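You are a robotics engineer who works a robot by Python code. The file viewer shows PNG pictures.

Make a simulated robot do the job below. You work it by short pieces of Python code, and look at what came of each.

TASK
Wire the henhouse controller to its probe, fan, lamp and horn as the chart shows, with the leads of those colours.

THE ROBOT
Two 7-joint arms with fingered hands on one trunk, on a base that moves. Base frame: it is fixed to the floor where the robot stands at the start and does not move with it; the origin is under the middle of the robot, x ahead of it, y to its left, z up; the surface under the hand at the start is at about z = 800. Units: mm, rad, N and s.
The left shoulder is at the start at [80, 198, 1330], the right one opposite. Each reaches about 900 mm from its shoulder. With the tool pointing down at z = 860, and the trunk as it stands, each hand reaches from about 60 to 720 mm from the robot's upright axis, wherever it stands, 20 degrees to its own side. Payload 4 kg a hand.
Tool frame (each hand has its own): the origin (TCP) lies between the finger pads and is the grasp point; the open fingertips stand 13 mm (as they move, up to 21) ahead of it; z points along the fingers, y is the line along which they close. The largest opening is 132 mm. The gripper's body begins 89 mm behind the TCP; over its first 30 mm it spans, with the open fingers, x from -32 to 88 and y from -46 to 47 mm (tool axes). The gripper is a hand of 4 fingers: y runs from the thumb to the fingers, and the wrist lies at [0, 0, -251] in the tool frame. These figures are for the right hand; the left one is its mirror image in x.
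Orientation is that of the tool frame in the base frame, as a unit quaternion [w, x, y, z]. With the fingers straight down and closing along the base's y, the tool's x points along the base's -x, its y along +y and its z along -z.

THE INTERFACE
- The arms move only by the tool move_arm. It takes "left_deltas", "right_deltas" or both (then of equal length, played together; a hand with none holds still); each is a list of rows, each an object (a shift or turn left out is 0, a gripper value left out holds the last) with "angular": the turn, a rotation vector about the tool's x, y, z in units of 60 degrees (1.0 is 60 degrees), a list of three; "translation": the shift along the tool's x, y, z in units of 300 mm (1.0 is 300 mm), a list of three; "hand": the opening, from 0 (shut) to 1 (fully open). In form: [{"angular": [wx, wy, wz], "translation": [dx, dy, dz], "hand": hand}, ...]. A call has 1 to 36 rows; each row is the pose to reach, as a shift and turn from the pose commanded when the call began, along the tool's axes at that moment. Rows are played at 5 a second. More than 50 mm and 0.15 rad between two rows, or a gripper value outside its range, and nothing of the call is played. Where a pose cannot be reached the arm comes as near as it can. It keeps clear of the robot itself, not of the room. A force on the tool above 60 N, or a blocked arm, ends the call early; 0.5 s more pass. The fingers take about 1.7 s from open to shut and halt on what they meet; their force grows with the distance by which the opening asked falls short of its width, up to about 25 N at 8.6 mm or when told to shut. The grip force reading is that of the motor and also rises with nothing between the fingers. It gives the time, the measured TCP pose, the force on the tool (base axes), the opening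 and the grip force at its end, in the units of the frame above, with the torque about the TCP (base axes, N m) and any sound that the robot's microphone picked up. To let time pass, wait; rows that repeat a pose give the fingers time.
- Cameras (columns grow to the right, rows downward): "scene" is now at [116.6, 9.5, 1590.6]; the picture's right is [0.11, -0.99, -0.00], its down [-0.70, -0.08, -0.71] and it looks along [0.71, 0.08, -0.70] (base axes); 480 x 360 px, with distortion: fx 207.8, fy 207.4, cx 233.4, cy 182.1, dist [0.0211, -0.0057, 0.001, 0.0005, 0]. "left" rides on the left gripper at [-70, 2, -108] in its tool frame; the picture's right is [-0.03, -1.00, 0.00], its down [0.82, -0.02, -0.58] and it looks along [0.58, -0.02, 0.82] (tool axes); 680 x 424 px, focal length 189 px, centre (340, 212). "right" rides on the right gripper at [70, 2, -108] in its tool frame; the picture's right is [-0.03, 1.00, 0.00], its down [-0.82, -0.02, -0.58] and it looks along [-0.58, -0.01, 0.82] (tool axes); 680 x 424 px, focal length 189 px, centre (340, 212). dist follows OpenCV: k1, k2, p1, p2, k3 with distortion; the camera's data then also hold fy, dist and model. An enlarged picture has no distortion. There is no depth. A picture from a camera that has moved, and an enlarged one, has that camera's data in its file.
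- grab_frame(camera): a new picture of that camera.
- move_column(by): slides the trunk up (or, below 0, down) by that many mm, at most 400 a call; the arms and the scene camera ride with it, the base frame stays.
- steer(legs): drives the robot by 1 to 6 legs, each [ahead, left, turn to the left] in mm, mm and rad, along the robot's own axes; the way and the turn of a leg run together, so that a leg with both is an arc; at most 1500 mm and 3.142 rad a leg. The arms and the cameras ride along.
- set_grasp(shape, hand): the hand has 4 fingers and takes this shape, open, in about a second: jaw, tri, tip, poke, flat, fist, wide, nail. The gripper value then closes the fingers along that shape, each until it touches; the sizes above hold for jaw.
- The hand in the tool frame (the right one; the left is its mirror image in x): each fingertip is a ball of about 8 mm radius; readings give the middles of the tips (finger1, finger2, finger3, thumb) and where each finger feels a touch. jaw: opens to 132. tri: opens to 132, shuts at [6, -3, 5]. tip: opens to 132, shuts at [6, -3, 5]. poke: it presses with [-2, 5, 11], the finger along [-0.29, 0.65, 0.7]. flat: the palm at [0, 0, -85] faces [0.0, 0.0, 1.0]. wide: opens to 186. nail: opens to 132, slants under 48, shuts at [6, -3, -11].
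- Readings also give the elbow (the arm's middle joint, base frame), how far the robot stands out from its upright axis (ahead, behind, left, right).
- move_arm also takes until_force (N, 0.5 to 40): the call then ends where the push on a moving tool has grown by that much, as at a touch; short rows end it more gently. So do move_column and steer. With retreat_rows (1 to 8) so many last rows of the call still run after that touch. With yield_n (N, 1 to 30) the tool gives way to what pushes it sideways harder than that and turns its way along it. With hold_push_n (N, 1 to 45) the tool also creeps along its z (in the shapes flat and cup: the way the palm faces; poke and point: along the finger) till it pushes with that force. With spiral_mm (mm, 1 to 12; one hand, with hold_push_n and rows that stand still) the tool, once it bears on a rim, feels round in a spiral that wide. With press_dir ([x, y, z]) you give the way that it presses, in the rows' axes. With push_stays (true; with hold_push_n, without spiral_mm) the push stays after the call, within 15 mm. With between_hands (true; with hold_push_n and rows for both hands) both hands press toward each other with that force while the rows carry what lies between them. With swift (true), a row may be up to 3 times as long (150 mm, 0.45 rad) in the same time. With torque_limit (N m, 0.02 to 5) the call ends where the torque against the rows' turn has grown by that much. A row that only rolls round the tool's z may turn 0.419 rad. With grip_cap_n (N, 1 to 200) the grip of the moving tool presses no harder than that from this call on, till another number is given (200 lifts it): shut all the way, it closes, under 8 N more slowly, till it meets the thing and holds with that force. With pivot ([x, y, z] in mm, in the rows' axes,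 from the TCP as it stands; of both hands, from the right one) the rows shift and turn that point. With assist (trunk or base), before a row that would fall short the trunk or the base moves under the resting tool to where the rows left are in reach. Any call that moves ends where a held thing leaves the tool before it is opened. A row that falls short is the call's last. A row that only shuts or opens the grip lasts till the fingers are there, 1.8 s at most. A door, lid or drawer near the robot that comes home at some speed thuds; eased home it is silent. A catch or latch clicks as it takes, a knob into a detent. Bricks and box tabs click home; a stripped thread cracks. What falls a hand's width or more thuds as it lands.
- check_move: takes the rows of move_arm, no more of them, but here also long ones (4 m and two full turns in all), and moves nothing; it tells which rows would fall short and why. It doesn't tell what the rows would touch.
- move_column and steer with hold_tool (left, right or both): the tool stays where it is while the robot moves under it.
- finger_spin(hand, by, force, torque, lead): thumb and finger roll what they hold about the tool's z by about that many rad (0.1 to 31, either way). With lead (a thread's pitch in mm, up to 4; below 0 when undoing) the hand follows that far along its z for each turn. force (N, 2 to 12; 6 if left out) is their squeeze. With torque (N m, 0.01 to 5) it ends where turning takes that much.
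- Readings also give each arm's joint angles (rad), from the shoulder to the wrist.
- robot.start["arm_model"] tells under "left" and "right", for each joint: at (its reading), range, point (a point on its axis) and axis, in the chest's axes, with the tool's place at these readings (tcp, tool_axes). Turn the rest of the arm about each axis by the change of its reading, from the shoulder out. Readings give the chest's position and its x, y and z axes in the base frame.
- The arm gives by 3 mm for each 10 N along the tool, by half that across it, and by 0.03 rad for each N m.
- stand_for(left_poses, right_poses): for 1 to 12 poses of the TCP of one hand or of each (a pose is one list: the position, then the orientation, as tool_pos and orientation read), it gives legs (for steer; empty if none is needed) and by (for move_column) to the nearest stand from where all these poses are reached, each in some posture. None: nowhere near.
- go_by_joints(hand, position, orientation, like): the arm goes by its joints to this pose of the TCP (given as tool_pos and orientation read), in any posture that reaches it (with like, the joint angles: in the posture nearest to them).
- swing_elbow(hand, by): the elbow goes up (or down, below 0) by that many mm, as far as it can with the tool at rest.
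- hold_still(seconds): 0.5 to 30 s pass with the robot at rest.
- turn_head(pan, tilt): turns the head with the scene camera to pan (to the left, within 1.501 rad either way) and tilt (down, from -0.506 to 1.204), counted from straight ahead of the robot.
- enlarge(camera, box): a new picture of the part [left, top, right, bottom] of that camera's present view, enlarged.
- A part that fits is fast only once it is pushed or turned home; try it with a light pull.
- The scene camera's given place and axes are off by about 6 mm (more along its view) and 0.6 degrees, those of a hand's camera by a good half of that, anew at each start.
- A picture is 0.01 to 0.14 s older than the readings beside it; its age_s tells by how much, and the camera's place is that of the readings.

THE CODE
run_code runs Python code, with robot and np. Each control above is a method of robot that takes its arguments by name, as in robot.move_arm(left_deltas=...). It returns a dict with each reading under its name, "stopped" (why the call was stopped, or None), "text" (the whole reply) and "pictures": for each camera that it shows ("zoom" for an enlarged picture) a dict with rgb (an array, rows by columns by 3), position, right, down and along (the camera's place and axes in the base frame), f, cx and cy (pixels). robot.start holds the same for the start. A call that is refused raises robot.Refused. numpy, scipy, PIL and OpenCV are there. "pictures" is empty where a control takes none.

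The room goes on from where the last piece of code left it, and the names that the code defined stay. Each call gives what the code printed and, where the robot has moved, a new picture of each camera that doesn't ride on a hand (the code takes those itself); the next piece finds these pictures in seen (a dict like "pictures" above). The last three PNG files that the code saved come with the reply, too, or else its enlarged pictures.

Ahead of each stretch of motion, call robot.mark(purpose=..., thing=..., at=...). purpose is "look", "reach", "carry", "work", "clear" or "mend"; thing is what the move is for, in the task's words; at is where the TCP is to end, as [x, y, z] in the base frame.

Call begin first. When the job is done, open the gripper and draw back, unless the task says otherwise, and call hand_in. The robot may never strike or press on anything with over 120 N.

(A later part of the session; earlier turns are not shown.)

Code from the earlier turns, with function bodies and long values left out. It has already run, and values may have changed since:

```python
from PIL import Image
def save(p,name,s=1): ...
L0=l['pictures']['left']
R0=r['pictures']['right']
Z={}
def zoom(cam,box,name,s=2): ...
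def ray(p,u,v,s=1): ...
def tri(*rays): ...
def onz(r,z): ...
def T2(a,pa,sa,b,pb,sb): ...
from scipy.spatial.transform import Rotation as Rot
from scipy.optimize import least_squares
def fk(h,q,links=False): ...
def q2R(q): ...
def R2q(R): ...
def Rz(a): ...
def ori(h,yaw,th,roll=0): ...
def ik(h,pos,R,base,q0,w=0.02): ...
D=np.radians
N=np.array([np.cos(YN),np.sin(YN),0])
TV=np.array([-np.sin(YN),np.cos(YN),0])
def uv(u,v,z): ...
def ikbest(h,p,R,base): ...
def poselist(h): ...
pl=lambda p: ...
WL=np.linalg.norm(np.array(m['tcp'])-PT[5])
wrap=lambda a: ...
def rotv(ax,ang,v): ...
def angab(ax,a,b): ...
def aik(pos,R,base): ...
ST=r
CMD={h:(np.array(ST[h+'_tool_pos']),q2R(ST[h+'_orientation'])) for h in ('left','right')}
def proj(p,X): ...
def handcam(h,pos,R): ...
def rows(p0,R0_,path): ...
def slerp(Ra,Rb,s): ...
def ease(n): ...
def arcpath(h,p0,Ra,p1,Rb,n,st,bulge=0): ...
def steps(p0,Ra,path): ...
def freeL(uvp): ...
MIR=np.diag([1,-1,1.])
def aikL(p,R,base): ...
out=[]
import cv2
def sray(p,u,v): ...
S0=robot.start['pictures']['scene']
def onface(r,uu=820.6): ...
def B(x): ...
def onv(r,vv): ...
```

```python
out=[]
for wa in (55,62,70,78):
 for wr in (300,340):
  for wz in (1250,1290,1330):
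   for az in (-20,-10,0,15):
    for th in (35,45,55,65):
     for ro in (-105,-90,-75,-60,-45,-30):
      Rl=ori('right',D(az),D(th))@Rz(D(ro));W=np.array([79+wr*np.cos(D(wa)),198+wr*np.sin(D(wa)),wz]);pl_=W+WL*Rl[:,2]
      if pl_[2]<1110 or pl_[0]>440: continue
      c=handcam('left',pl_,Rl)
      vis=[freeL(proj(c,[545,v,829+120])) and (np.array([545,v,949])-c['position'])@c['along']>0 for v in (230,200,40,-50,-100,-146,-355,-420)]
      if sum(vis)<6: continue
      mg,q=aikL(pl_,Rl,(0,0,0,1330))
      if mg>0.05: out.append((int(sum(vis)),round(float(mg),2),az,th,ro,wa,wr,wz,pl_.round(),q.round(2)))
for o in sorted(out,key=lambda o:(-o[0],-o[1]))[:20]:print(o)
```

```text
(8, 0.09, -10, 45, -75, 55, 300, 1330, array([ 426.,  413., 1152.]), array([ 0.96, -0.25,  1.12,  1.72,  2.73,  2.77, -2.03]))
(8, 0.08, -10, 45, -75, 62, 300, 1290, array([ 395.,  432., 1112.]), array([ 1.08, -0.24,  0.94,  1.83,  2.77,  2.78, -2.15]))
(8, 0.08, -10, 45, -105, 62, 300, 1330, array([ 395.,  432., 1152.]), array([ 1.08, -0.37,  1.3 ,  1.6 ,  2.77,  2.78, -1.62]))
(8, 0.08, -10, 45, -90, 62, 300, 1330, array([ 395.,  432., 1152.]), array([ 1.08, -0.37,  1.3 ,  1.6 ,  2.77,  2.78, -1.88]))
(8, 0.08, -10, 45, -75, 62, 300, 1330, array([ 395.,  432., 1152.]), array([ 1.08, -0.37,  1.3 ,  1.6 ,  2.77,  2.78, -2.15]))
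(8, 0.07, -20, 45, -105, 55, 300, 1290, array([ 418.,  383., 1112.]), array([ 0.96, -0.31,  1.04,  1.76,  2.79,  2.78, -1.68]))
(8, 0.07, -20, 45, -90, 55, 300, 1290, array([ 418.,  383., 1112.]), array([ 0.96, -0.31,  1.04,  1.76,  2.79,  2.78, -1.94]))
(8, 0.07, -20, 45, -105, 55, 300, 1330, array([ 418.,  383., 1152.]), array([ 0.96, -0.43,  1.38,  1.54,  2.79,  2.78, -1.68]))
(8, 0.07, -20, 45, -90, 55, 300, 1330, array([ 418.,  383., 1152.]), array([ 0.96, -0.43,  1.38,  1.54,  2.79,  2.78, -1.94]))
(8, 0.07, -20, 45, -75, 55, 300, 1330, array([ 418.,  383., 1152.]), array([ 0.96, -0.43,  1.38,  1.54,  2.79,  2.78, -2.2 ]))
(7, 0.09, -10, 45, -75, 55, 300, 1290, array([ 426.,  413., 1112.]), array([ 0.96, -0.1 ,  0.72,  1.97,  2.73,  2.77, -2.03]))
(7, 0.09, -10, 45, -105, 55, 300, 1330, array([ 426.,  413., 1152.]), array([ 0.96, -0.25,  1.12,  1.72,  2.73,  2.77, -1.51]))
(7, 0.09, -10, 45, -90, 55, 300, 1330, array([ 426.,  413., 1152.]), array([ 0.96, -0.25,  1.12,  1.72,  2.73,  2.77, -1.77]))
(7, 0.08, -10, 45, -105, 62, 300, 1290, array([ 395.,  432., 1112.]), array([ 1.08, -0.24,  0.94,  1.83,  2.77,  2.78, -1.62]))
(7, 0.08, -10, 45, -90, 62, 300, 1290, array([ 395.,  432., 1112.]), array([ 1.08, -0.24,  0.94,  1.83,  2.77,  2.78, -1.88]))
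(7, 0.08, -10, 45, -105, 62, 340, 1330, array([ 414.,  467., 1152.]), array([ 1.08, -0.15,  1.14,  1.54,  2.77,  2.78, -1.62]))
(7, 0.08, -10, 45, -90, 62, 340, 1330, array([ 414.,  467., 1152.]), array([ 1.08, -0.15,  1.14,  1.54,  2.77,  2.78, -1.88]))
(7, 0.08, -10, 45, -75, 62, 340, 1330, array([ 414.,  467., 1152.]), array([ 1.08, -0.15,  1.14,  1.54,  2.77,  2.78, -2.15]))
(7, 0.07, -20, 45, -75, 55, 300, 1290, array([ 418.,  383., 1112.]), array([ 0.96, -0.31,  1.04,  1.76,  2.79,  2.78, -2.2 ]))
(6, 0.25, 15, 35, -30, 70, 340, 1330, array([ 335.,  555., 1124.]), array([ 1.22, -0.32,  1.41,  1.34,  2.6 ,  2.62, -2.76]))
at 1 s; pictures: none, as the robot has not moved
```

```python
Rl=ori('right',D(-9),D(45))@Rz(D(-88));pl_=np.array([398,438,1150.])
pathL=arcpath('left',*CMD['left'],pl_,Rl,14,ST,25);print(steps(*CMD['left'],pathL))
ck=robot.check_move(left_deltas=rows(*CMD['left'],pathL))['text'];print(ck)
if 'fall short' not in ck:
    robot.mark(purpose='clear',thing='left hand out of the way of the leads',at=pl_.tolist())
    ST=robot.move_arm(left_deltas=rows(*CMD['left'],pathL),right_deltas=[{'hand':0.21}]*14);print(ST['text'])
    CMD['left']=(pl_,Rl)
    p=robot.grab_frame(camera='right')['pictures']['right'];save(p,'r.png',1.5)
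    p=robot.grab_frame(camera='left')['pictures']['left'];save(p,'l.png',1.5)
    zoom('scene',[255,235,335,295],'s_hand',2)
```

```text
(np.float64(35.07751706636483), 0.1382815395826524)
every row is in reach
left fingertips at the last pose, as now bent (base frame): [[352.0, 466.0, 1095.0], [345.0, 431.0, 1094.0], [448.0, 410.0, 1199.0], [454.0, 445.0, 1200.0]]
t: 5.1
left_tool_pos: [396.9, 439.1, 1150.5]
left_orientation: [0.254, -0.587, 0.713, -0.287]
left_ft_force: [-0.6, 0.4, 0.4]
left_wrist_torque: [0.0, -0.01, 0.01]
left_width: 131.9
left_gripper_force: 0.1
left_shape: jaw
left_fingertips: [[-18.0, 73.7, 5.5], [18.0, 73.8, 4.9], [18.0, -74.0, 5.1], [-17.7, -74.2, 4.6]]
left_joint angles: [1.093, -0.36, 1.279, 1.606, 2.791, 2.759, -1.897]
left_elbow: [123.3, 283.3, 1099.3]
right_tool_pos: [354.6, -156.7, 988.6]
right_orientation: [0.0, 0.0, 1.0, 0.0]
right_ft_force: [-0.1, -0.4, 0.4]
right_wrist_torque: [0.0, 0.01, -0.02]
right_width: 26.9
right_gripper_force: 0.0
right_shape: tip
right_fingertips: [[17.9, 22.1, 4.9], [-17.9, 21.7, 5.2], [-17.6, -22.1, 5.3], [18.0, -22.2, 4.8]]
right_joint angles: [-0.145, -1.0, 1.655, 1.403, 1.852, 2.855, 0.426]
right_elbow: [68.8, -198.7, 1128.6]
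left joints allow a turn about the tool's z of: [1.047, -4.887]
right joints allow a turn about the tool's z of: [2.443, -3.316]
trunk travel left (down, up): [-740.0, 100.0]
robot x, y, heading: [0.9, 2.0, -0.002]
stands out: [467.0, 275.0, 547.0, 277.0]
chest position: [1.2, 0.5, 1330.9]
chest axes: [[1.0, 0.0, -0.0008], [0.0, 1.0, -0.0006], [0.0008, 0.0006, 1.0]]
head pan, tilt: [0.11, 0.778]
s_hand (358, 480, 3) 1249.0 -127.7 -316.2
at 5 s; pictures: scene, r.png, l.png, s_hand.png
```

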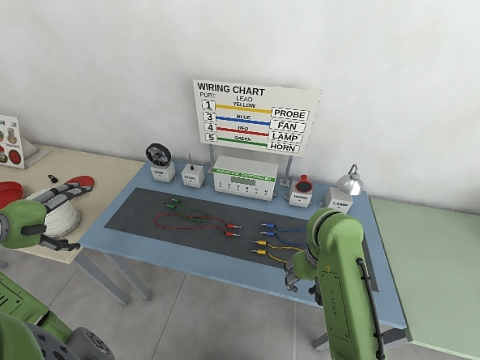

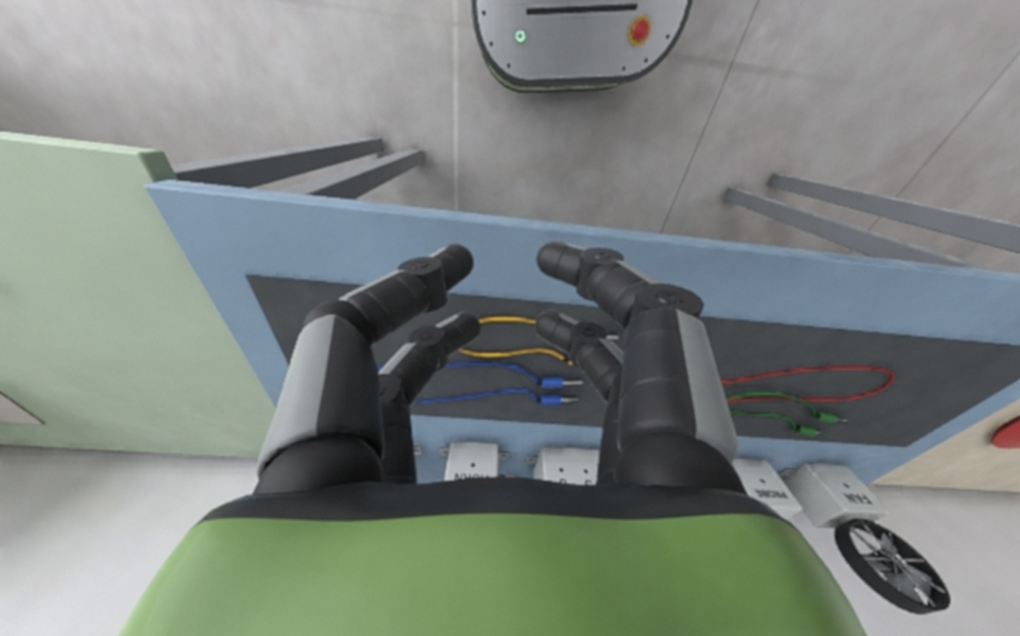

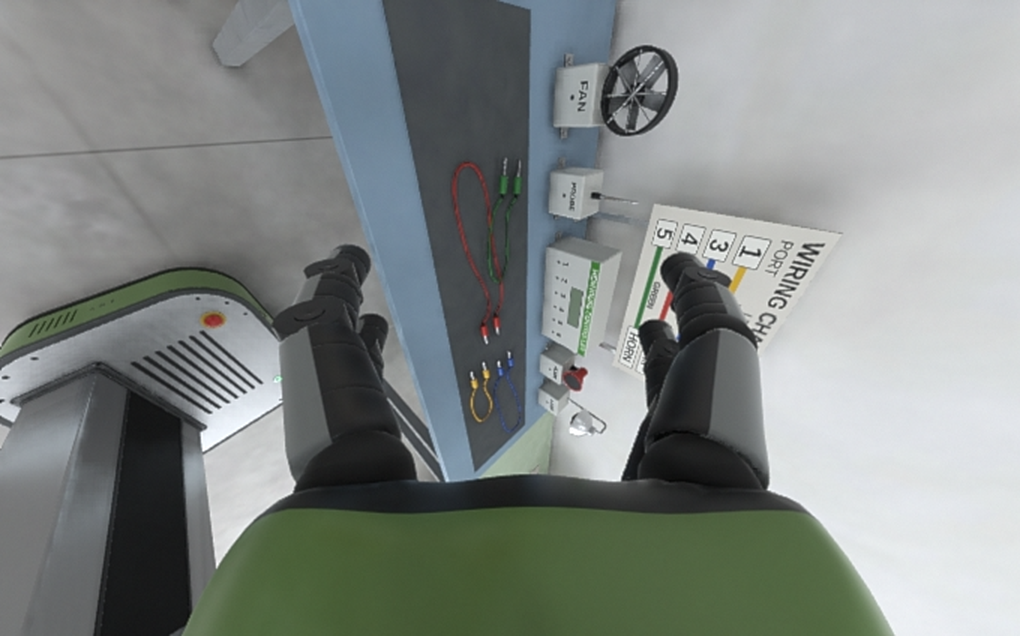

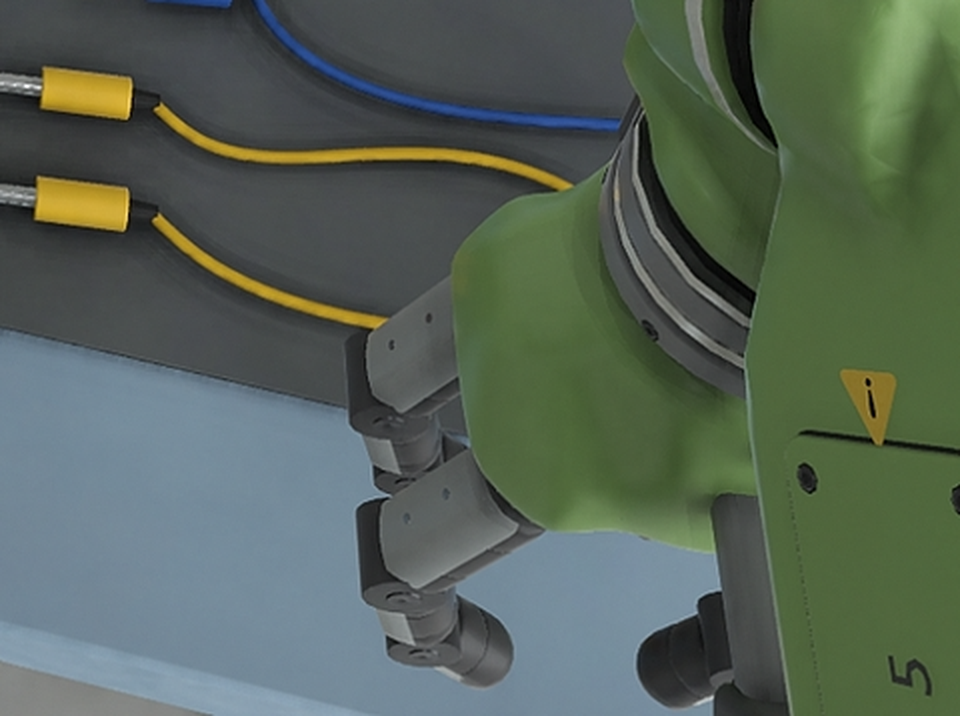

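```python
zoom('left',[320,220,434,300],'l_lamp',1.5)
zoom('left',[340,20,480,150],'l_fan',1.5)
zoom('scene',[145,185,245,260],'s_green',2)
```

```text
l_lamp (424, 680, 3) 1000.3 143.9 -42.4
l_fan (424, 680, 3) 615.5 111.7 626.2
s_green (358, 480, 3) 994.1 422.9 -13.6
at 5 s; pictures: l_lamp.png, l_fan.png, s_green.png
```

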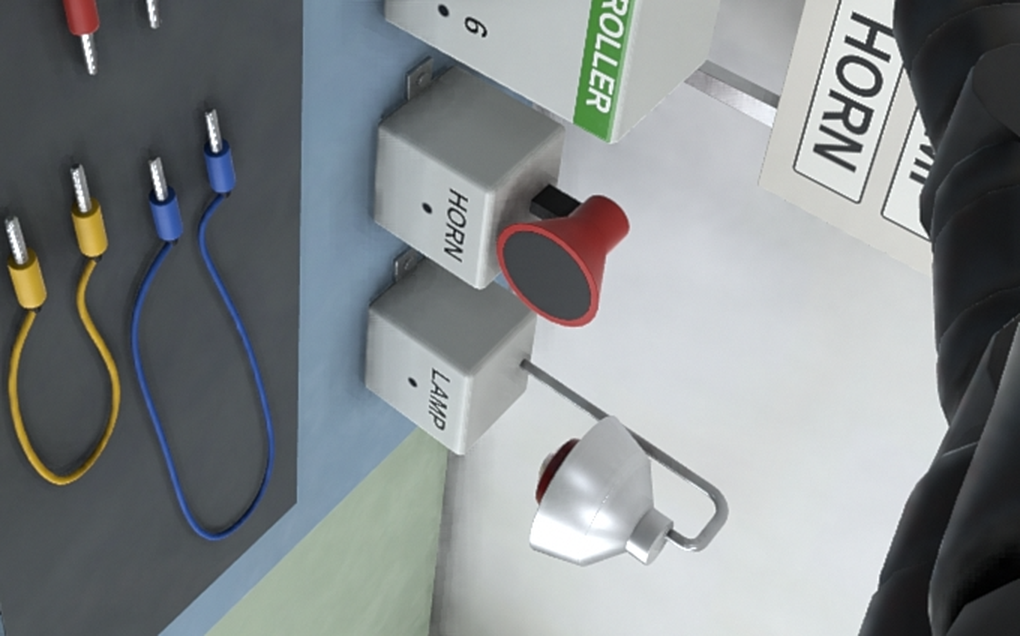

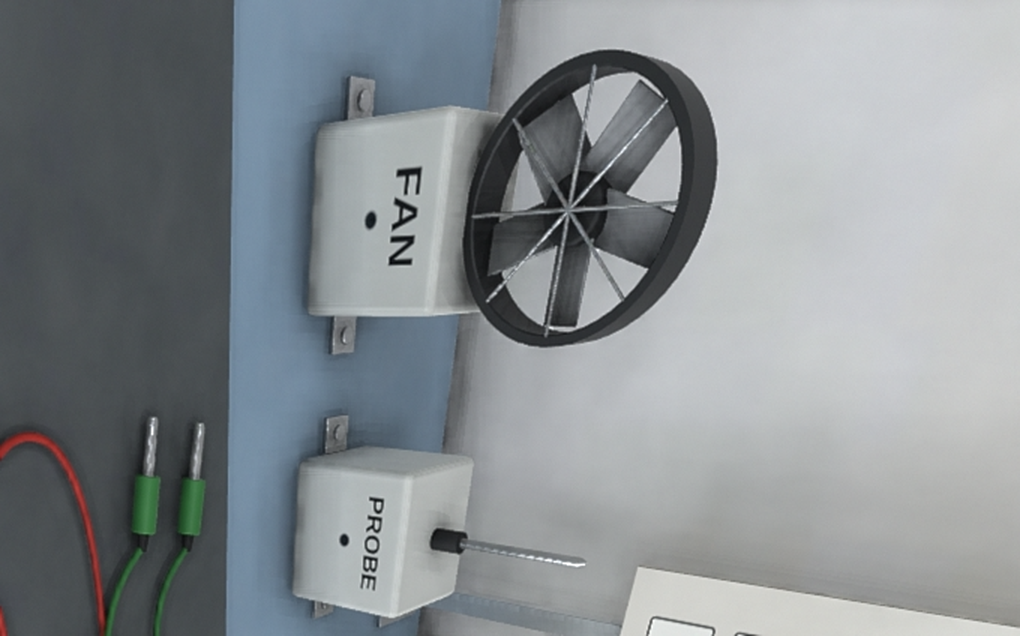

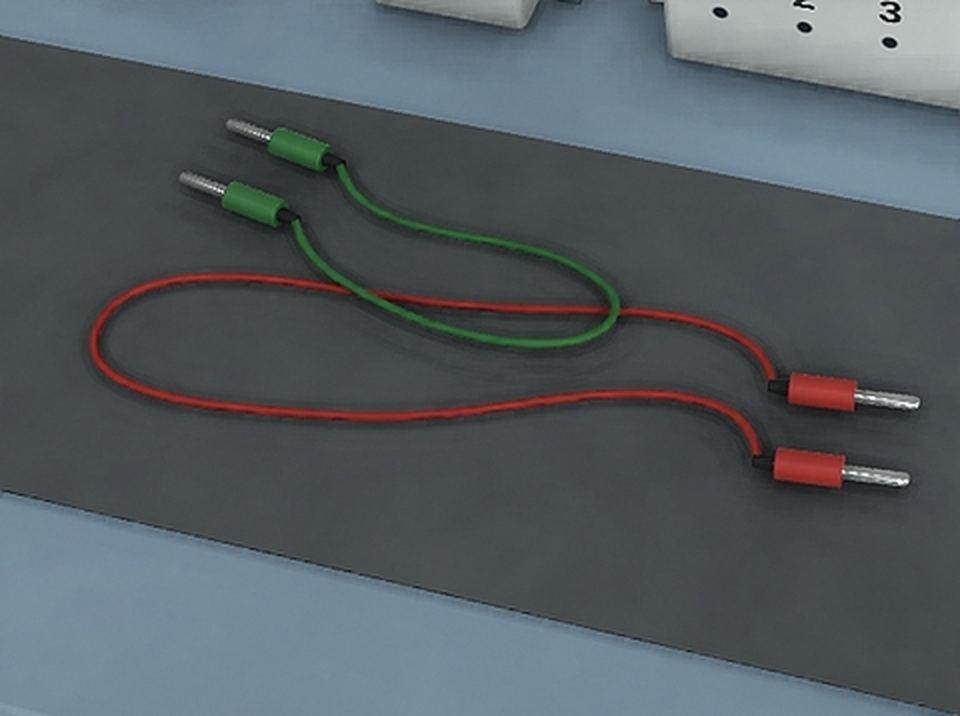

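```python
zoom('left',[275,95,389,166],'l_green',1.5)
zoom('left',[275,160,389,231],'l_red',1.5)
zoom('scene',[140,138,180,168],'s_fan',2)
```

```text
l_green (424, 680, 3) 1125.7 387.7 698.1
l_red (424, 680, 3) 1125.7 387.7 310.4
s_fan (358, 480, 3) 2481.3 1113.7 526.4
at 5 s; pictures: l_green.png, l_red.png, s_fan.png
```

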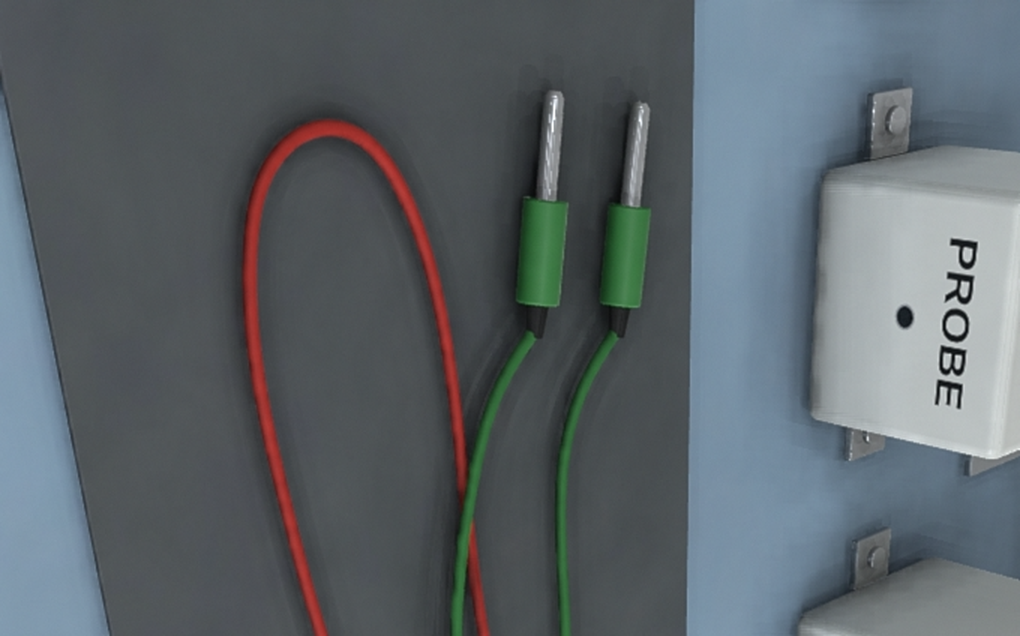

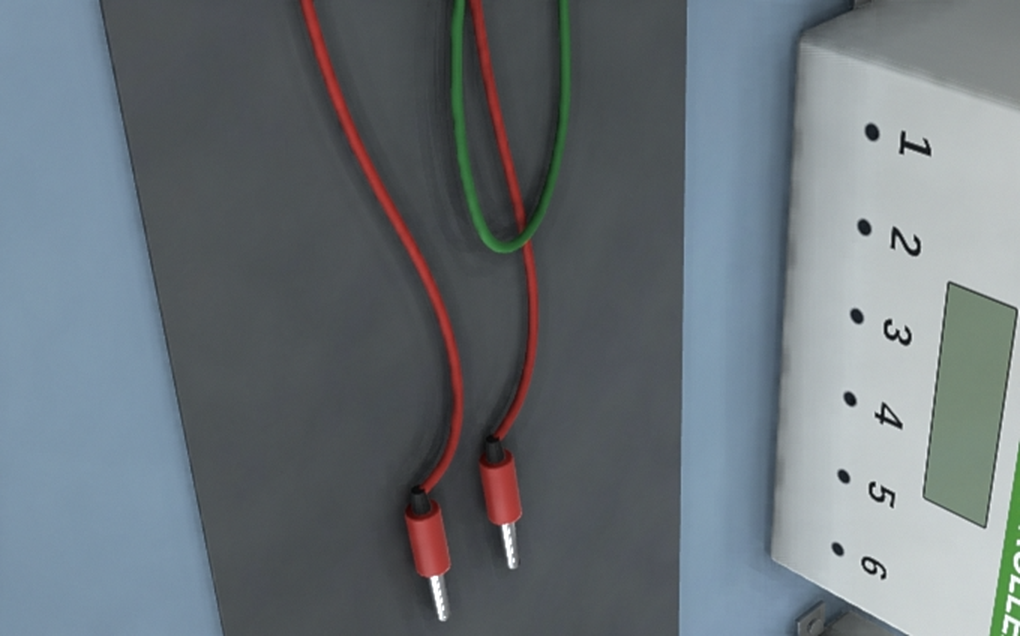

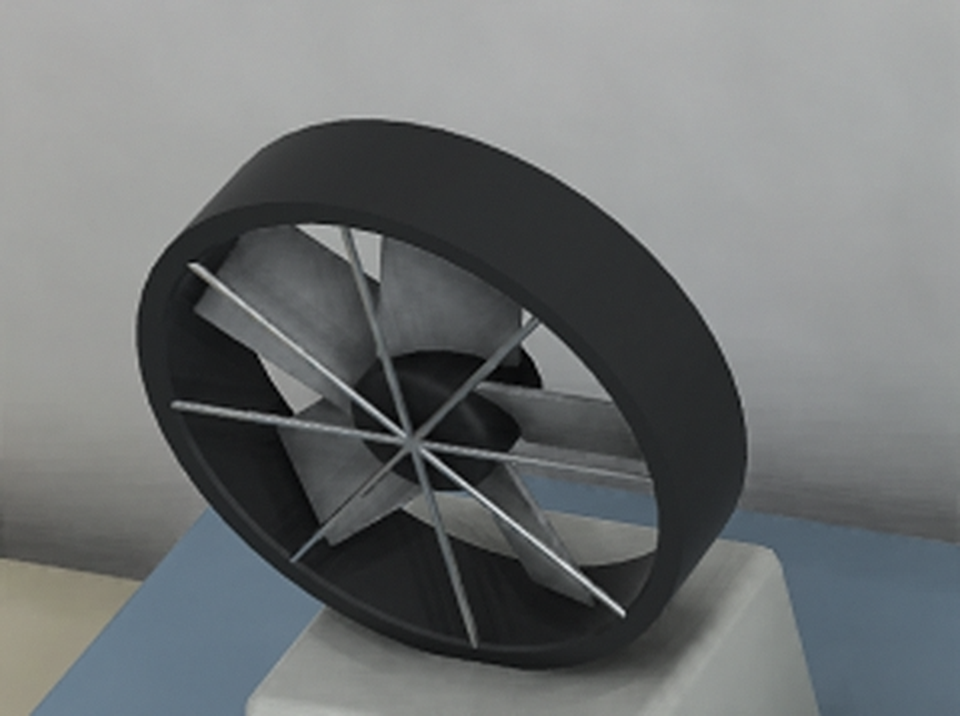

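```python
OBS={
'1':[('s_ctrl',183,432),('l_red',872,132)],'2':[('s_ctrl',288,451),('l_red',864,227)],'3':[('s_ctrl',395,469),('l_red',857,316)],
'4':[('s_ctrl',503,488),('l_red',850,399),('r_dev',941,331)],'5':[('s_ctrl',613,508),('l_red',844,476),('r_dev',844,326)],'6':[('s_ctrl',724,527),('l_red',838,549),('r_dev',745,321)],
'horn':[('s_right',238,479),('r_dev',390,302),('l_lamp',427,208)],'lamp':[('s_right',699,562),('l_lamp',413,382)],
'probe':[('s_left',601,547),('r_dev2',352,305),('l_green',905,317)],'fan':[('s_left',237,483),('r_dev2',687,323),('l_fan',370,219)],
'fanhub':[('s_fan',411,443),('l_fan',568,210),('r_dev2',882,620)],'fantop':[('s_fan',345,227),('l_fan',676,203)],
'cap':[('s_lamp',533,262),('l_lamp',657,545)],'hornmouth':[('s_right',292,317),('l_lamp',548,274)],
'g1tip':[('s_green',180,177),('l_green',555,91),('r_plugs2',570,397)],'g2tip':[('s_green',227,123),('l_green',642,102),('r_plugs2',487,449)],
'g1mid':[('s_green',254,204),('l_green',542,252),('r_plugs2',486,381)],'g2mid':[('s_green',300,149),('l_green',625,256),('r_plugs2',406,432)],
'r1mid':[('s_plugs',234,346),('l_red',428,539)],'r2mid':[('s_plugs',250,251),('l_red',501,487)],
'y1mid':[('s_plugs',617,558),('r_plugs',659,207),('l_lamp',27,279)],'y2mid':[('s_plugs',622,448),('r_plugs',641,298),('l_lamp',90,228)],
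'b1mid':[('s_plugs',723,338),('r_plugs',530,391),('l_lamp',165,214)],'b2mid':[('s_plugs',720,241),('r_plugs',526,461),('l_lamp',220,166)],
}
names=list(OBS);sc=lambda n:2 if n[0]=='s' else 1.5
def corr(p,c):
    A=np.column_stack([p['right'],p['down'],p['along']]);A2=A@Rot.from_rotvec(c[3:]).as_matrix()
    q=dict(p);q['position']=np.array(p['position'])+A@c[:3];q['right'],q['down'],q['along']=A2.T;return q
X0=np.array([tri(*[ray(Z[n],u,v,sc(n)) for n,u,v in OBS[k]])[0] for k in names])
def res(x):
    C={'s':x[:6],'l':x[6:12],'r':x[12:18]};X=x[18:].reshape(-1,3);r=[]
    for i,k in enumerate(names):
        for n,u,v in OBS[k]: r+=list((proj(corr(Z[n],C[n[0]]),X[i])*sc(n)-[u,v])/1.5)
    r+=list(C['s'][:3]/[3.5,3.5,5])+list(C['s'][3:]/D(0.4))
    for c in 'lr': r+=list(C[c][:3]/2.2)+list(C[c][3:]/D(0.3))
    zs=X[:10,2];r+=list((zs-zs.mean())/0.4);zp=X[14:,2];r+=list((zp-zp.mean())/0.7)
    return np.array(r)
s=least_squares(res,np.r_[np.zeros(18),X0.ravel()]);PTS=dict(zip(names,s.x[18:].reshape(-1,3)))
CC={'scene':s.x[:6],'left':s.x[6:12],'right':s.x[12:18]}
print('rms',np.sqrt((s.fun**2).mean()))
for c in CC:print(c,CC[c][:3],np.degrees(CC[c][3:]))
for k in names:print(k,PTS[k].round(1),B(PTS[k]))
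P10=np.array([PTS[k] for k in names[:10]]);print('yaw',-np.degrees(np.arctan(np.polyfit(P10[:,1],P10[:,0],1)[0])))
Ll=corr(Z['l_lamp'],CC['left']);vl=PTS['lamp']@TV
for n,p in dict(rimfront=(531,541),rimback=(612,417),bulb=(541,466),top=(724,512)).items():print(n,B(onv(ray(Ll,*p,1.5),vl)))
```

```text
rms 0.35258325696811565
scene [ 1.05 -0.58 10.47] [-0.11  0.61  0.32]
left [-1.25  0.2  -2.11] [ 0.3  -0.12 -0.06]
right [-1.15  0.8  -0.48] [-0.28 -0.1   0.18]
1 [834.5 143.7 842. ] [807.8 254.2 842. ]
2 [828.3  99.1 842. ] [807.5 209.2 842. ]
3 [822.4  54.2 842. ] [807.8 163.9 842. ]
4 [816.3   9.2 841.9] [807.7 118.5 841.9]
5 [810.1 -35.3 842. ] [807.5  73.5 842. ]
6 [804. -80. 842.] [807.5  28.4 842. ]
horn [ 782.5 -236.6  842. ] [ 807.1 -129.6  842. ]
lamp [ 758.7 -405.6  842. ] [ 806.2 -300.3  842. ]
probe [856.5 299.9 842. ] [808.6 412.  842. ]
fan [880.  469.  841.9] [809.3 582.7 841.9]
fanhub [905.5 464.8 946.6] [835.1 582.  946.6]
fantop [ 906.8  464.9 1000. ] [ 836.3  582.2 1000. ]
cap [ 766.9 -405.7 1029. ] [ 814.3 -299.3 1029. ]
hornmouth [ 789.  -238.   926.9] [ 813.8 -130.2  926.9]
g1tip [726.1 403.1 807.4] [665.6 496.7 807.4]
g2tip [763.4 391.1 807.5] [704.2 489.9 807.5]
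g1mid [713.  360.5 807.2] [658.3 452.8 807.2]
g2mid [749.8 348.4 807.2] [696.3 445.8 807.2]
r1mid [592.7  70.  807.4] [578.  148.8 807.4]
r2mid [632.5  68.7 807.4] [617.6 152.8 807.4]
y1mid [526.1 -65.1 807.3] [530.1   5.9 807.3]
y2mid [566.7 -66.6 807.4] [570.5  10.  807.4]
b1mid [ 613.3 -102.3  807.1] [621.5 -19.2 807.1]
b2mid [ 654.1 -101.9  807.2] [661.9 -13.3 807.2]
yaw -7.878142462241888
rimfront [ 763.  -300.3  971. ]
rimback [ 876.4 -300.3  956.6]
bulb [ 812.  -300.3  944.3]
top [ 864.2 -300.3 1047. ]
at 5 s; pictures: none, as the robot has not moved
```

```python
YN=D(-7.88);N=np.array([np.cos(YN),np.sin(YN),0]);TV=np.array([-np.sin(YN),np.cos(YN),0])
PIN=np.array([-18,0,5.])
def tcp_for(front,yaw,th=0,roll=0,s=22):
    R=ori('right',yaw,th,roll);d=np.array([np.cos(yaw),np.sin(yaw),0]);return np.array(front)-s*d-R@PIN,R
dirv=lambda y:np.array([np.cos(y),np.sin(y),0])
allp=[(k,*tcp_for(PTS[k+'mid']+15*dirv(y),y)) for k,y in [('g1',D(73)),('g2',D(73)),('r1',D(-90)),('r2',D(-90)),('y1',D(90)),('b2',D(90))]]
allp+=[(k,*tcp_for(PTS[k],YN)) for k in ['horn','5','3','1','probe','fan']]
allp+=[('fan25',*tcp_for(PTS['fan'],YN,0,D(25))),('lampR',*tcp_for(PTS['lamp'],YN,0,D(55)))]
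print(allp[-1][1],B(allp[-1][1]-WL*allp[-1][2][:,2]))
for bu in (200,260,320):
 for bv in (-100,0,160,260,380):
  for cz in (1230,1280,1330):
    b=uv(bu,bv,0);base=(b[0],b[1],YN,cz)
    M=np.array([aik(p,R,base)[0] for n,p,R in allp])
    print('%4d %4d %4d'%(bu,bv,cz),' '.join('%5.2f'%x for x in M))
print('              ',' '.join('%5s'%a[0][-5:] for a in allp))
```

```text
[ 718.52 -404.18  844.85] [ 767.1 -507.8  989. ]
 200 -100 1230 -1.00 -1.00  0.11  0.08  0.35  0.52  0.50  0.43 -1.00 -1.00 -1.00 -1.00 -1.00 -0.15
 200 -100 1280 -1.00 -1.00  0.16  0.15  0.55  0.55  0.55  0.30 -1.00 -1.00 -1.00 -1.00 -1.00 -0.27
 200 -100 1330 -1.00 -1.00  0.22  0.20  0.55  0.49  0.49 -1.00 -1.00 -1.00 -1.00 -1.00 -1.00 -0.38
 200    0 1230 -1.00 -1.00  0.19  0.21  0.31  0.43  0.49  0.55  0.46 -1.00 -1.00 -1.00 -1.00 -0.00
 200    0 1280 -1.00 -1.00  0.05  0.04  0.49  0.55  0.55  0.53  0.35 -1.00 -1.00 -1.00 -1.00 -1.00
 200    0 1330 -1.00 -1.00  0.10  0.05  0.55  0.55  0.55  0.40 -1.00 -1.00 -1.00 -1.00 -1.00 -1.00
 200  160 1230  0.43  0.32  0.35  0.36  0.26  0.35  0.49  0.49  0.52  0.55 -1.00 -1.00 -1.00 -1.00
 200  160 1280  0.30 -1.00  0.35  0.36  0.40  0.55  0.55  0.55  0.55  0.49 -1.00 -1.00 -1.00 -1.00
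 200  160 1330 -1.00 -1.00  0.31  0.31  0.55  0.55  0.55  0.53  0.49  0.37 -1.00 -1.00 -1.00 -1.00
 200  260 1230  0.55  0.55  0.31  0.35  0.28  0.39  0.51  0.49  0.49  0.52  0.49 -1.00 -1.00 -1.00
 200  260 1280  0.53  0.46  0.49  0.51  0.43  0.55  0.55  0.55  0.55  0.55  0.37 -1.00 -1.00 -1.00
 200  260 1330  0.40  0.35  0.49  0.51  0.55  0.55  0.49  0.55  0.53  0.49  0.21 -1.00 -1.00 -1.00
 200  380 1230  0.49  0.55  0.30  0.33  0.32  0.48  0.55  0.49  0.49  0.49  0.55  0.25 -0.02 -1.00
 200  380 1280  0.55  0.55  0.46  0.49  0.49  0.55  0.46  0.55  0.55  0.55  0.55 -1.00 -0.11 -1.00
 200  380 1330  0.53  0.49  0.55  0.55  0.55  0.53  0.35  0.53  0.55  0.55  0.46 -1.00 -0.21 -1.00
 260 -100 1230 -1.00 -1.00  0.15  0.12  0.34  0.43  0.41  0.55  0.32 -1.00 -1.00 -1.00 -1.00  0.00
 260 -100 1280 -1.00 -1.00  0.23  0.19  0.49  0.55  0.55  0.49 -1.00 -1.00 -1.00 -1.00 -1.00 -0.08
 260 -100 1330 -1.00 -1.00  0.28  0.24  0.55  0.55  0.55  0.37 -1.00 -1.00 -1.00 -1.00 -1.00 -0.22
 260    0 1230 -1.00 -1.00  0.11  0.18  0.28  0.35  0.35  0.49  0.55  0.37 -1.00 -1.00 -1.00  0.09
 260    0 1280 -1.00 -1.00  0.13  0.09  0.43  0.53  0.49  0.55  0.53 -1.00 -1.00 -1.00 -1.00  0.09
 260    0 1330 -1.00 -1.00  0.20  0.13  0.55  0.55  0.55  0.53  0.40 -1.00 -1.00 -1.00 -1.00 -0.10
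 260  160 1230  0.55  0.49  0.28  0.32  0.18  0.32  0.35  0.35  0.43  0.51  0.40 -1.00 -1.00 -1.00
 260  160 1280  0.43  0.37  0.28  0.32  0.35  0.49  0.49  0.51  0.55  0.55 -1.00 -1.00 -1.00 -1.00
 260  160 1330  0.30  0.23  0.20  0.27  0.45  0.55  0.55  0.55  0.55  0.49 -1.00 -1.00 -1.00 -1.00
 260  260 1230  0.55  0.55  0.28  0.30  0.19  0.34  0.43  0.33  0.35  0.43  0.55 -1.00 -0.05 -1.00
 260  260 1280  0.55  0.55  0.42  0.48  0.35  0.49  0.55  0.49  0.50  0.55  0.53 -1.00 -0.15 -1.00
 260  260 1330  0.46  0.43  0.44  0.49  0.54  0.55  0.55  0.55  0.55  0.55  0.40 -1.00 -1.00 -1.00
 260  380 1230  0.39  0.43  0.20  0.28  0.28  0.37  0.52  0.35  0.33  0.35  0.48  0.55  0.11 -1.00
 260  380 1280  0.55  0.55  0.36  0.43  0.43  0.55  0.55  0.50  0.49  0.49  0.55  0.43  0.00 -1.00
 260  380 1330  0.55  0.55  0.55  0.55  0.55  0.55  0.49  0.55  0.55  0.55  0.55  0.30 -0.11 -1.00
 320 -100 1230 -1.00 -1.00  0.23  0.19  0.31  0.35  0.28  0.52  0.53 -1.00 -1.00 -1.00 -1.00  0.02
 320 -100 1280 -1.00 -1.00  0.30  0.25  0.49  0.55  0.44  0.55  0.43 -1.00 -1.00 -1.00 -1.00  0.02
 320 -100 1330 -1.00 -1.00  0.32  0.29  0.55  0.55  0.55  0.49  0.28 -1.00 -1.00 -1.00 -1.00 -0.06
 320    0 1230 -1.00 -1.00  0.08  0.09  0.19  0.31  0.22  0.40  0.50  0.55 -1.00 -1.00 -1.00  0.05
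 320    0 1280 -1.00 -1.00  0.18  0.15  0.35  0.49  0.43  0.55  0.55  0.45 -1.00 -1.00 -1.00  0.11
 320    0 1330 -1.00 -1.00  0.28  0.22  0.55  0.55  0.55  0.55  0.49  0.32 -1.00 -1.00 -1.00  0.11
 320  160 1230  0.55  0.55  0.19  0.26  0.15  0.28  0.23  0.25  0.30  0.43  0.55 -1.00 -1.00  0.10
 320  160 1280  0.52  0.48  0.19  0.26  0.23  0.43  0.43  0.43  0.49  0.55  0.46 -1.00 -1.00 -1.00
 320  160 1330  0.37  0.35  0.05  0.14  0.31  0.55  0.55  0.55  0.55  0.55  0.32 -1.00 -1.00 -1.00
 320  260 1230  0.49  0.50  0.19  0.23  0.14  0.30  0.28  0.20  0.24  0.28  0.49 -1.00  0.05 -1.00
 320  260 1280  0.55  0.55  0.35  0.38  0.29  0.43  0.48  0.43  0.43  0.48  0.55 -1.00 -0.04 -1.00
 320  260 1330  0.53  0.49  0.32  0.43  0.37  0.55  0.55  0.55  0.55  0.55  0.53 -1.00 -0.14 -1.00
 320  380 1230  0.35  0.35  0.16  0.19  0.22  0.34  0.45  0.25  0.20  0.22  0.35  0.55  0.20 -1.00
 320  380 1280  0.51  0.55  0.35  0.35  0.37  0.49  0.55  0.43  0.43  0.43  0.49  0.55  0.05 -1.00
 320  380 1330  0.55  0.55  0.43  0.54  0.55  0.55  0.55  0.55  0.55  0.55  0.55  0.43 -0.04 -1.00
                  g1    g2    r1    r2    y1    b2  horn     5     3     1 probe   fan fan25 lampR
at 5 s; pictures: none, as the robot has not moved
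```

```python
zoom('scene',[50,235,170,325],'s_leg',2)
zoom('left',[0,0,340,330],'l_base',1.5)
for k,p in dict(leg1=(380,147),leg2=(420,157),leg3=(772,180),leg4=(728,194)).items(): x=onz(ray(corr(R0,CC['right']),*p,1.5),0);print(k,B(x))
for k,p in dict(e1=(150,183),e2=(900,258)).items(): x=onz(ray(corr(R0,CC['right']),*p,1.5),798);print(k,B(x))
for z in (200,300):
  for k,p in dict(bl=(479,270),br=(624,260),bf=(548,197)).items(): print(z,k,onz(ray(L0,*p,1.5),z))
```

```text
s_leg (358, 480, 3) 833.0 728.7 -209.0
l_base (424, 680, 3) 242.5 436.8 272.4
leg1 [ 434.8 -535.2    0. ]
leg2 [ 449.9 -405.3   -0. ]
leg3 [387.9 824.4   0. ]
leg4 [448.4 695.4   0. ]
e1 [ 395.5 -454.5  798. ]
e2 [387.7 334.1 798. ]
200 bl [  1.87 231.8  200.  ]
200 br [  50.37 -260.82  200.  ]
200 bf [244.63  17.32 200.  ]
300 bl [ 50.2 221.3 300. ]
300 br [  93.28 -216.3   300.  ]
300 bf [265.84  30.78 300.  ]
at 5 s; pictures: s_leg.png, l_base.png
```

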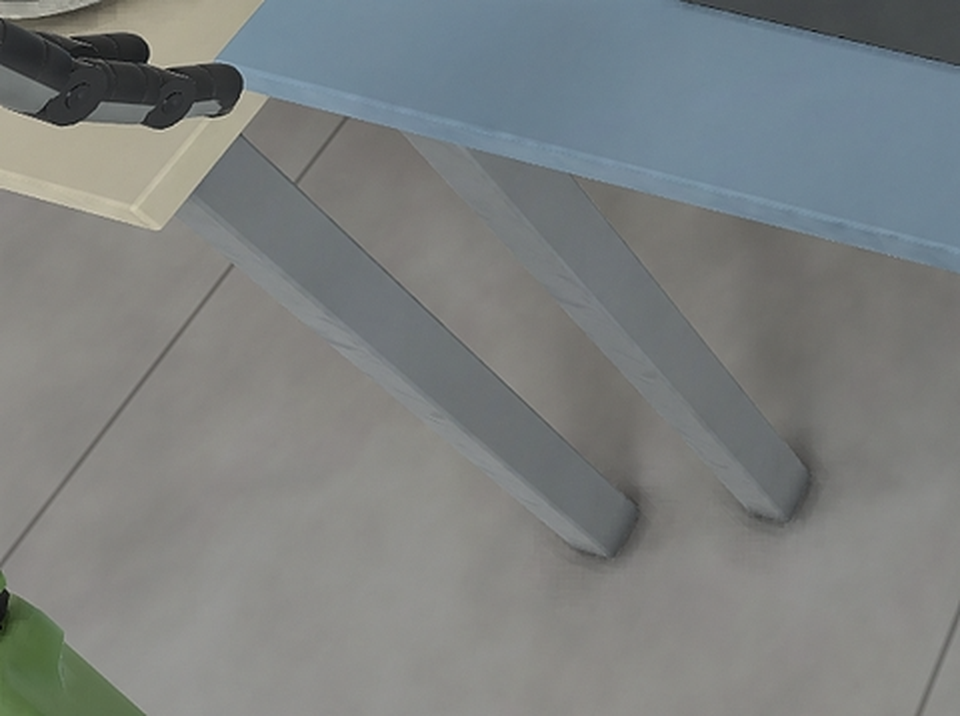

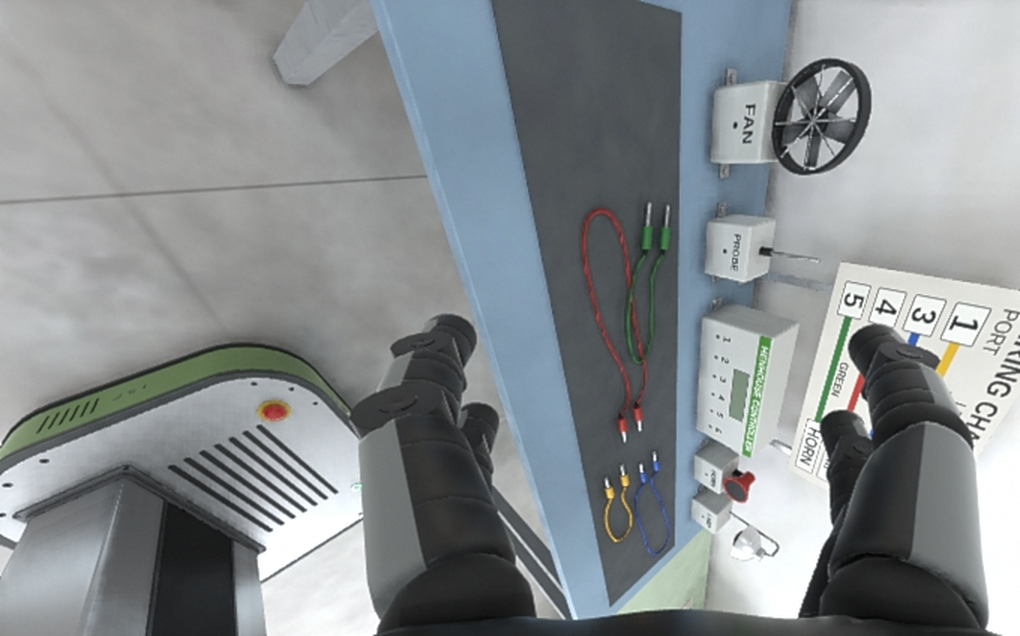

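```python
b=uv(310,340,0);base=(b[0],b[1],YN,1330)
print([(n,round(float(aik(p,R,base)[0]),2)) for n,p,R in allp])
leg=Rz(-YN/2)@b
robot.mark(purpose='reach',thing='green lead',at=(b+Rz(YN)@np.array([355,-157,988.])).tolist())
ST=robot.steer(legs=[[float(leg[0]),float(leg[1]),float(YN)]]);print(ST['text'])
robot.mark(purpose='look',thing='leads and sockets',at=list(ST['right_tool_pos']))
ST=robot.turn_head(pan=-0.15,tilt=1.1);print(b,ST['robot x, y, heading'])
p=robot.grab_frame(camera='left')['pictures']['left'];save(p,'l.png',1.5)
p=robot.grab_frame(camera='right')['pictures']['right'];save(p,'r.png',1.5)
```

```text
[('g1', 0.55), ('g2', 0.55), ('r1', 0.44), ('r2', 0.55), ('y1', 0.54), ('b2', 0.55), ('horn', 0.55), ('5', 0.55), ('3', 0.55), ('1', 0.55), ('probe', 0.55), ('fan', 0.32), ('fan25', -0.08), ('lampR', -1.0)]
t: 8.4
left_tool_pos: [803.9, 682.8, 1149.7]
left_orientation: [0.234, -0.541, 0.749, -0.304]
left_ft_force: [0.1, -0.3, 0.9]
left_wrist_torque: [0.0, 0.0, -0.02]
left_width: 131.9
left_gripper_force: 0.1
left_shape: jaw
left_fingertips: [[-18.0, 73.7, 5.5], [18.0, 73.8, 4.9], [18.0, -74.0, 5.1], [-17.7, -74.2, 4.6]]
left_joint angles: [1.093, -0.356, 1.279, 1.602, 2.789, 2.759, -1.899]
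left_elbow: [514.4, 562.2, 1100.4]
right_tool_pos: [684.8, 97.0, 987.6]
right_orientation: [-0.001, 0.064, 0.998, -0.001]
right_ft_force: [0.3, -0.2, -0.2]
right_wrist_torque: [0.0, 0.03, 0.02]
right_width: 26.9
right_gripper_force: 0.1
right_shape: tip
right_fingertips: [[17.9, 22.1, 4.9], [-17.9, 21.7, 5.2], [-17.6, -22.1, 5.3], [18.0, -22.2, 4.8]]
right_joint angles: [-0.147, -0.997, 1.653, 1.401, 1.852, 2.855, 0.428]
right_elbow: [398.3, 93.7, 1127.4]
trunk travel left (down, up): [-740.0, 100.0]
robot x, y, heading: [352.6, 297.8, -0.131]
stands out: [468.0, 275.0, 549.0, 276.0]
chest position: [355.7, 300.6, 1331.0]
chest axes: [[0.9917, -0.1287, -0.0017], [0.1287, 0.9917, -0.0015], [0.0019, 0.0012, 1.0]]
head pan, tilt: [0.11, 0.778]
[353.69 294.29   0.  ] [352.5, 297.8, -0.131]
at 10 s; pictures: scene, l.png, r.png
```

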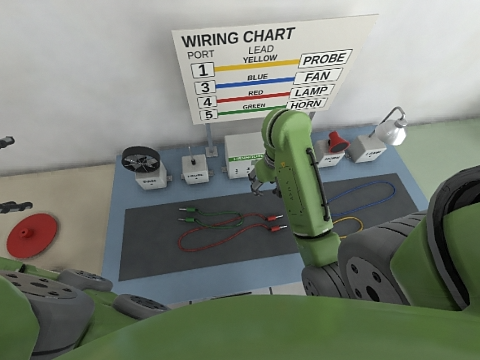

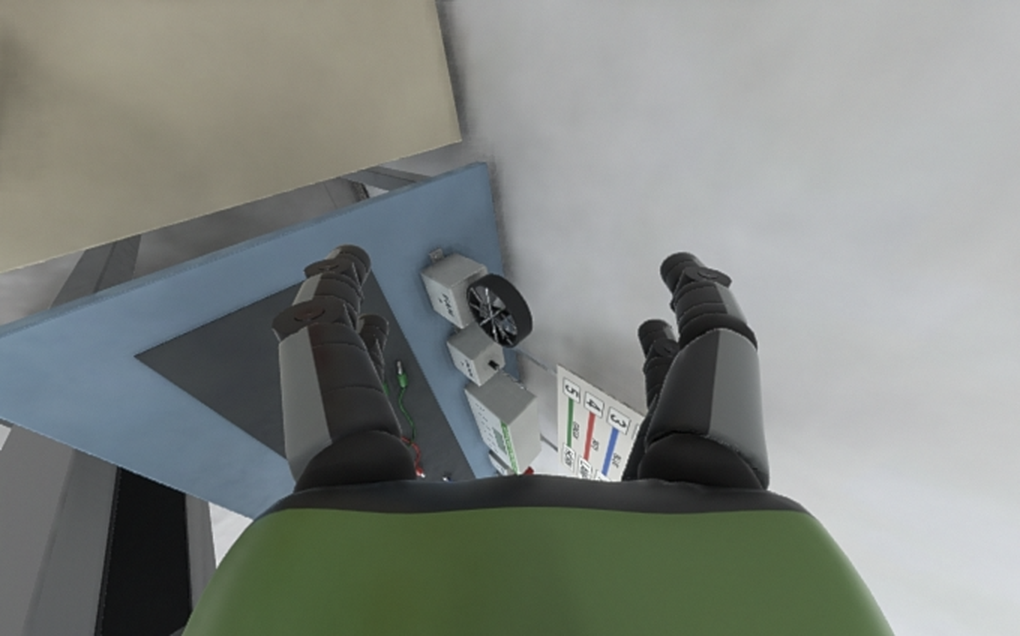

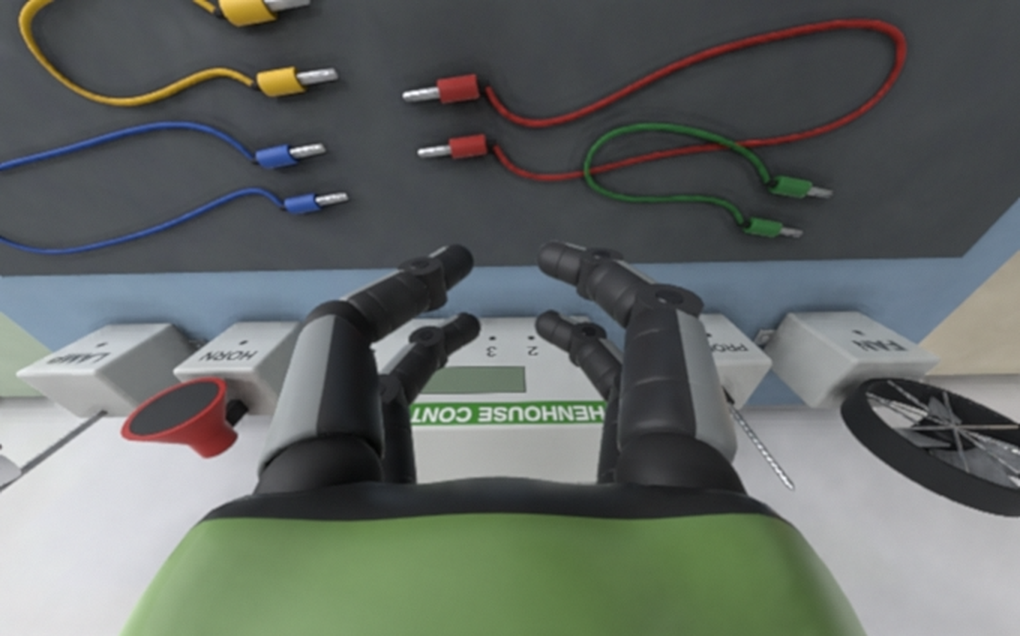

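```python
from PIL import ImageDraw
from scipy import ndimage as ndi
FULL={'scene':(480,360),'left':(680,424),'right':(680,424)}
def look(cam,X,w=None):
    p=robot.grab_frame(camera=cam)['pictures'][cam];W,H=FULL[cam];w=w or W/6;h=w*H/W
    c=proj(corr(p,CC[cam]),X);l=float(np.clip(c[0]-w/2,0,W-w));t=float(np.clip(c[1]-h/2,0,H-h))
    z=robot.enlarge(camera=cam,box=[int(l),int(t),int(l+w),int(t+h)])['pictures']['zoom'];z['cam']=cam;return z
def cz(z): return corr(z,CC[z['cam']])
def hole(z,X,rad=25):
    g=ndi.gaussian_filter(np.asarray(z['rgb'],float).mean(2),0.7);c=proj(cz(z),X)
    lab,n=ndi.label(g<0.5*ndi.maximum_filter(g,41)+5);best=None
    for i in range(1,n+1):
        mk=lab==i
        if mk.sum()<12 or mk.sum()>6000: continue
        cy_,cx_=ndi.center_of_mass(mk);d=np.hypot(cx_+.5-c[0],cy_+.5-c[1])
        if d<rad and (best is None or d<best[0]):best=(d,np.array([cx_+.5,cy_+.5]),mk.sum())
    return None if best is None else best[1]
def show(z,name,pts=(),s=1.5,lines=()):
    im=Image.fromarray(np.asarray(z['rgb']).astype(np.uint8));im=im.resize((int(im.width*s),int(im.height*s)),Image.LANCZOS);d=ImageDraw.Draw(im)
    for X in pts:
        u,v=proj(cz(z),X)*s;d.line([u-5,v,u+5,v],fill=(255,0,255));d.line([u,v-5,u,v+5],fill=(255,0,255))
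    for Ls in lines: d.line([tuple(q) for q in np.array(Ls)*s],fill=(0,255,255))
    im.save(name)
NEW={}
for k,cams in [('fan',['right','scene']),('probe',['right','scene']),('1',['scene']),('2',['right']),('3',['right']),('horn',['right','scene']),('lamp',['right','scene'])]:
    for c in cams:
        z=look(c,PTS[k]);hh=hole(z,PTS[k],30)
        print(k,c,None if hh is None else (hh-proj(cz(z),PTS[k]),B(onface(ray(cz(z),*hh),PTS[k]@N))-B(PTS[k])))
        if hh is not None: NEW.setdefault(k,[]).append((z,hh))
z=look('right',PTS['g2mid']);show(z,'a.png',[PTS[k] for k in ('g1mid','g2mid','g1tip','g2tip')])
z=look('scene',PTS['g2mid']);show(z,'b.png',[PTS[k] for k in ('g1mid','g2mid','g1tip','g2tip')],2)
z=look('right',PTS['r2mid']);show(z,'c.png',[PTS[k] for k in ('r1mid','r2mid')])
```

```text
fan right (array([-0.32, -4.89]), array([ 0. ,  2.1, -2.2]))
fan scene (array([1.27, 1.01]), array([ 0. , -0.3, -1.6]))
probe right (array([ 1.38, -3.17]), array([ 0. ,  1.2, -1.3]))
probe scene (array([1.27, 1.31]), array([ 0. , -0.5, -2. ]))
1 scene (array([1.54, 0.86]), array([ 0. , -1.1, -1.5]))
2 right (array([-6.88, -1.73]), array([ 0. , -2. , -0.8]))
3 right (array([-6.78, -2.63]), array([ 0. , -2.1, -1.2]))
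horn right (array([-10.64,  -1.76]), array([ 0. , -4. , -0.9]))
horn scene (array([2.37, 1.85]), array([ 0. , -3.1, -3.1]))
lamp right (array([-11.79,  -0.13]), array([ 0. , -3.7, -0.2]))
lamp scene (array([1.82, 1.92]), array([ 0. , -3.3, -3.1]))
at 10 s; pictures: a.png, b.png, c.png
```

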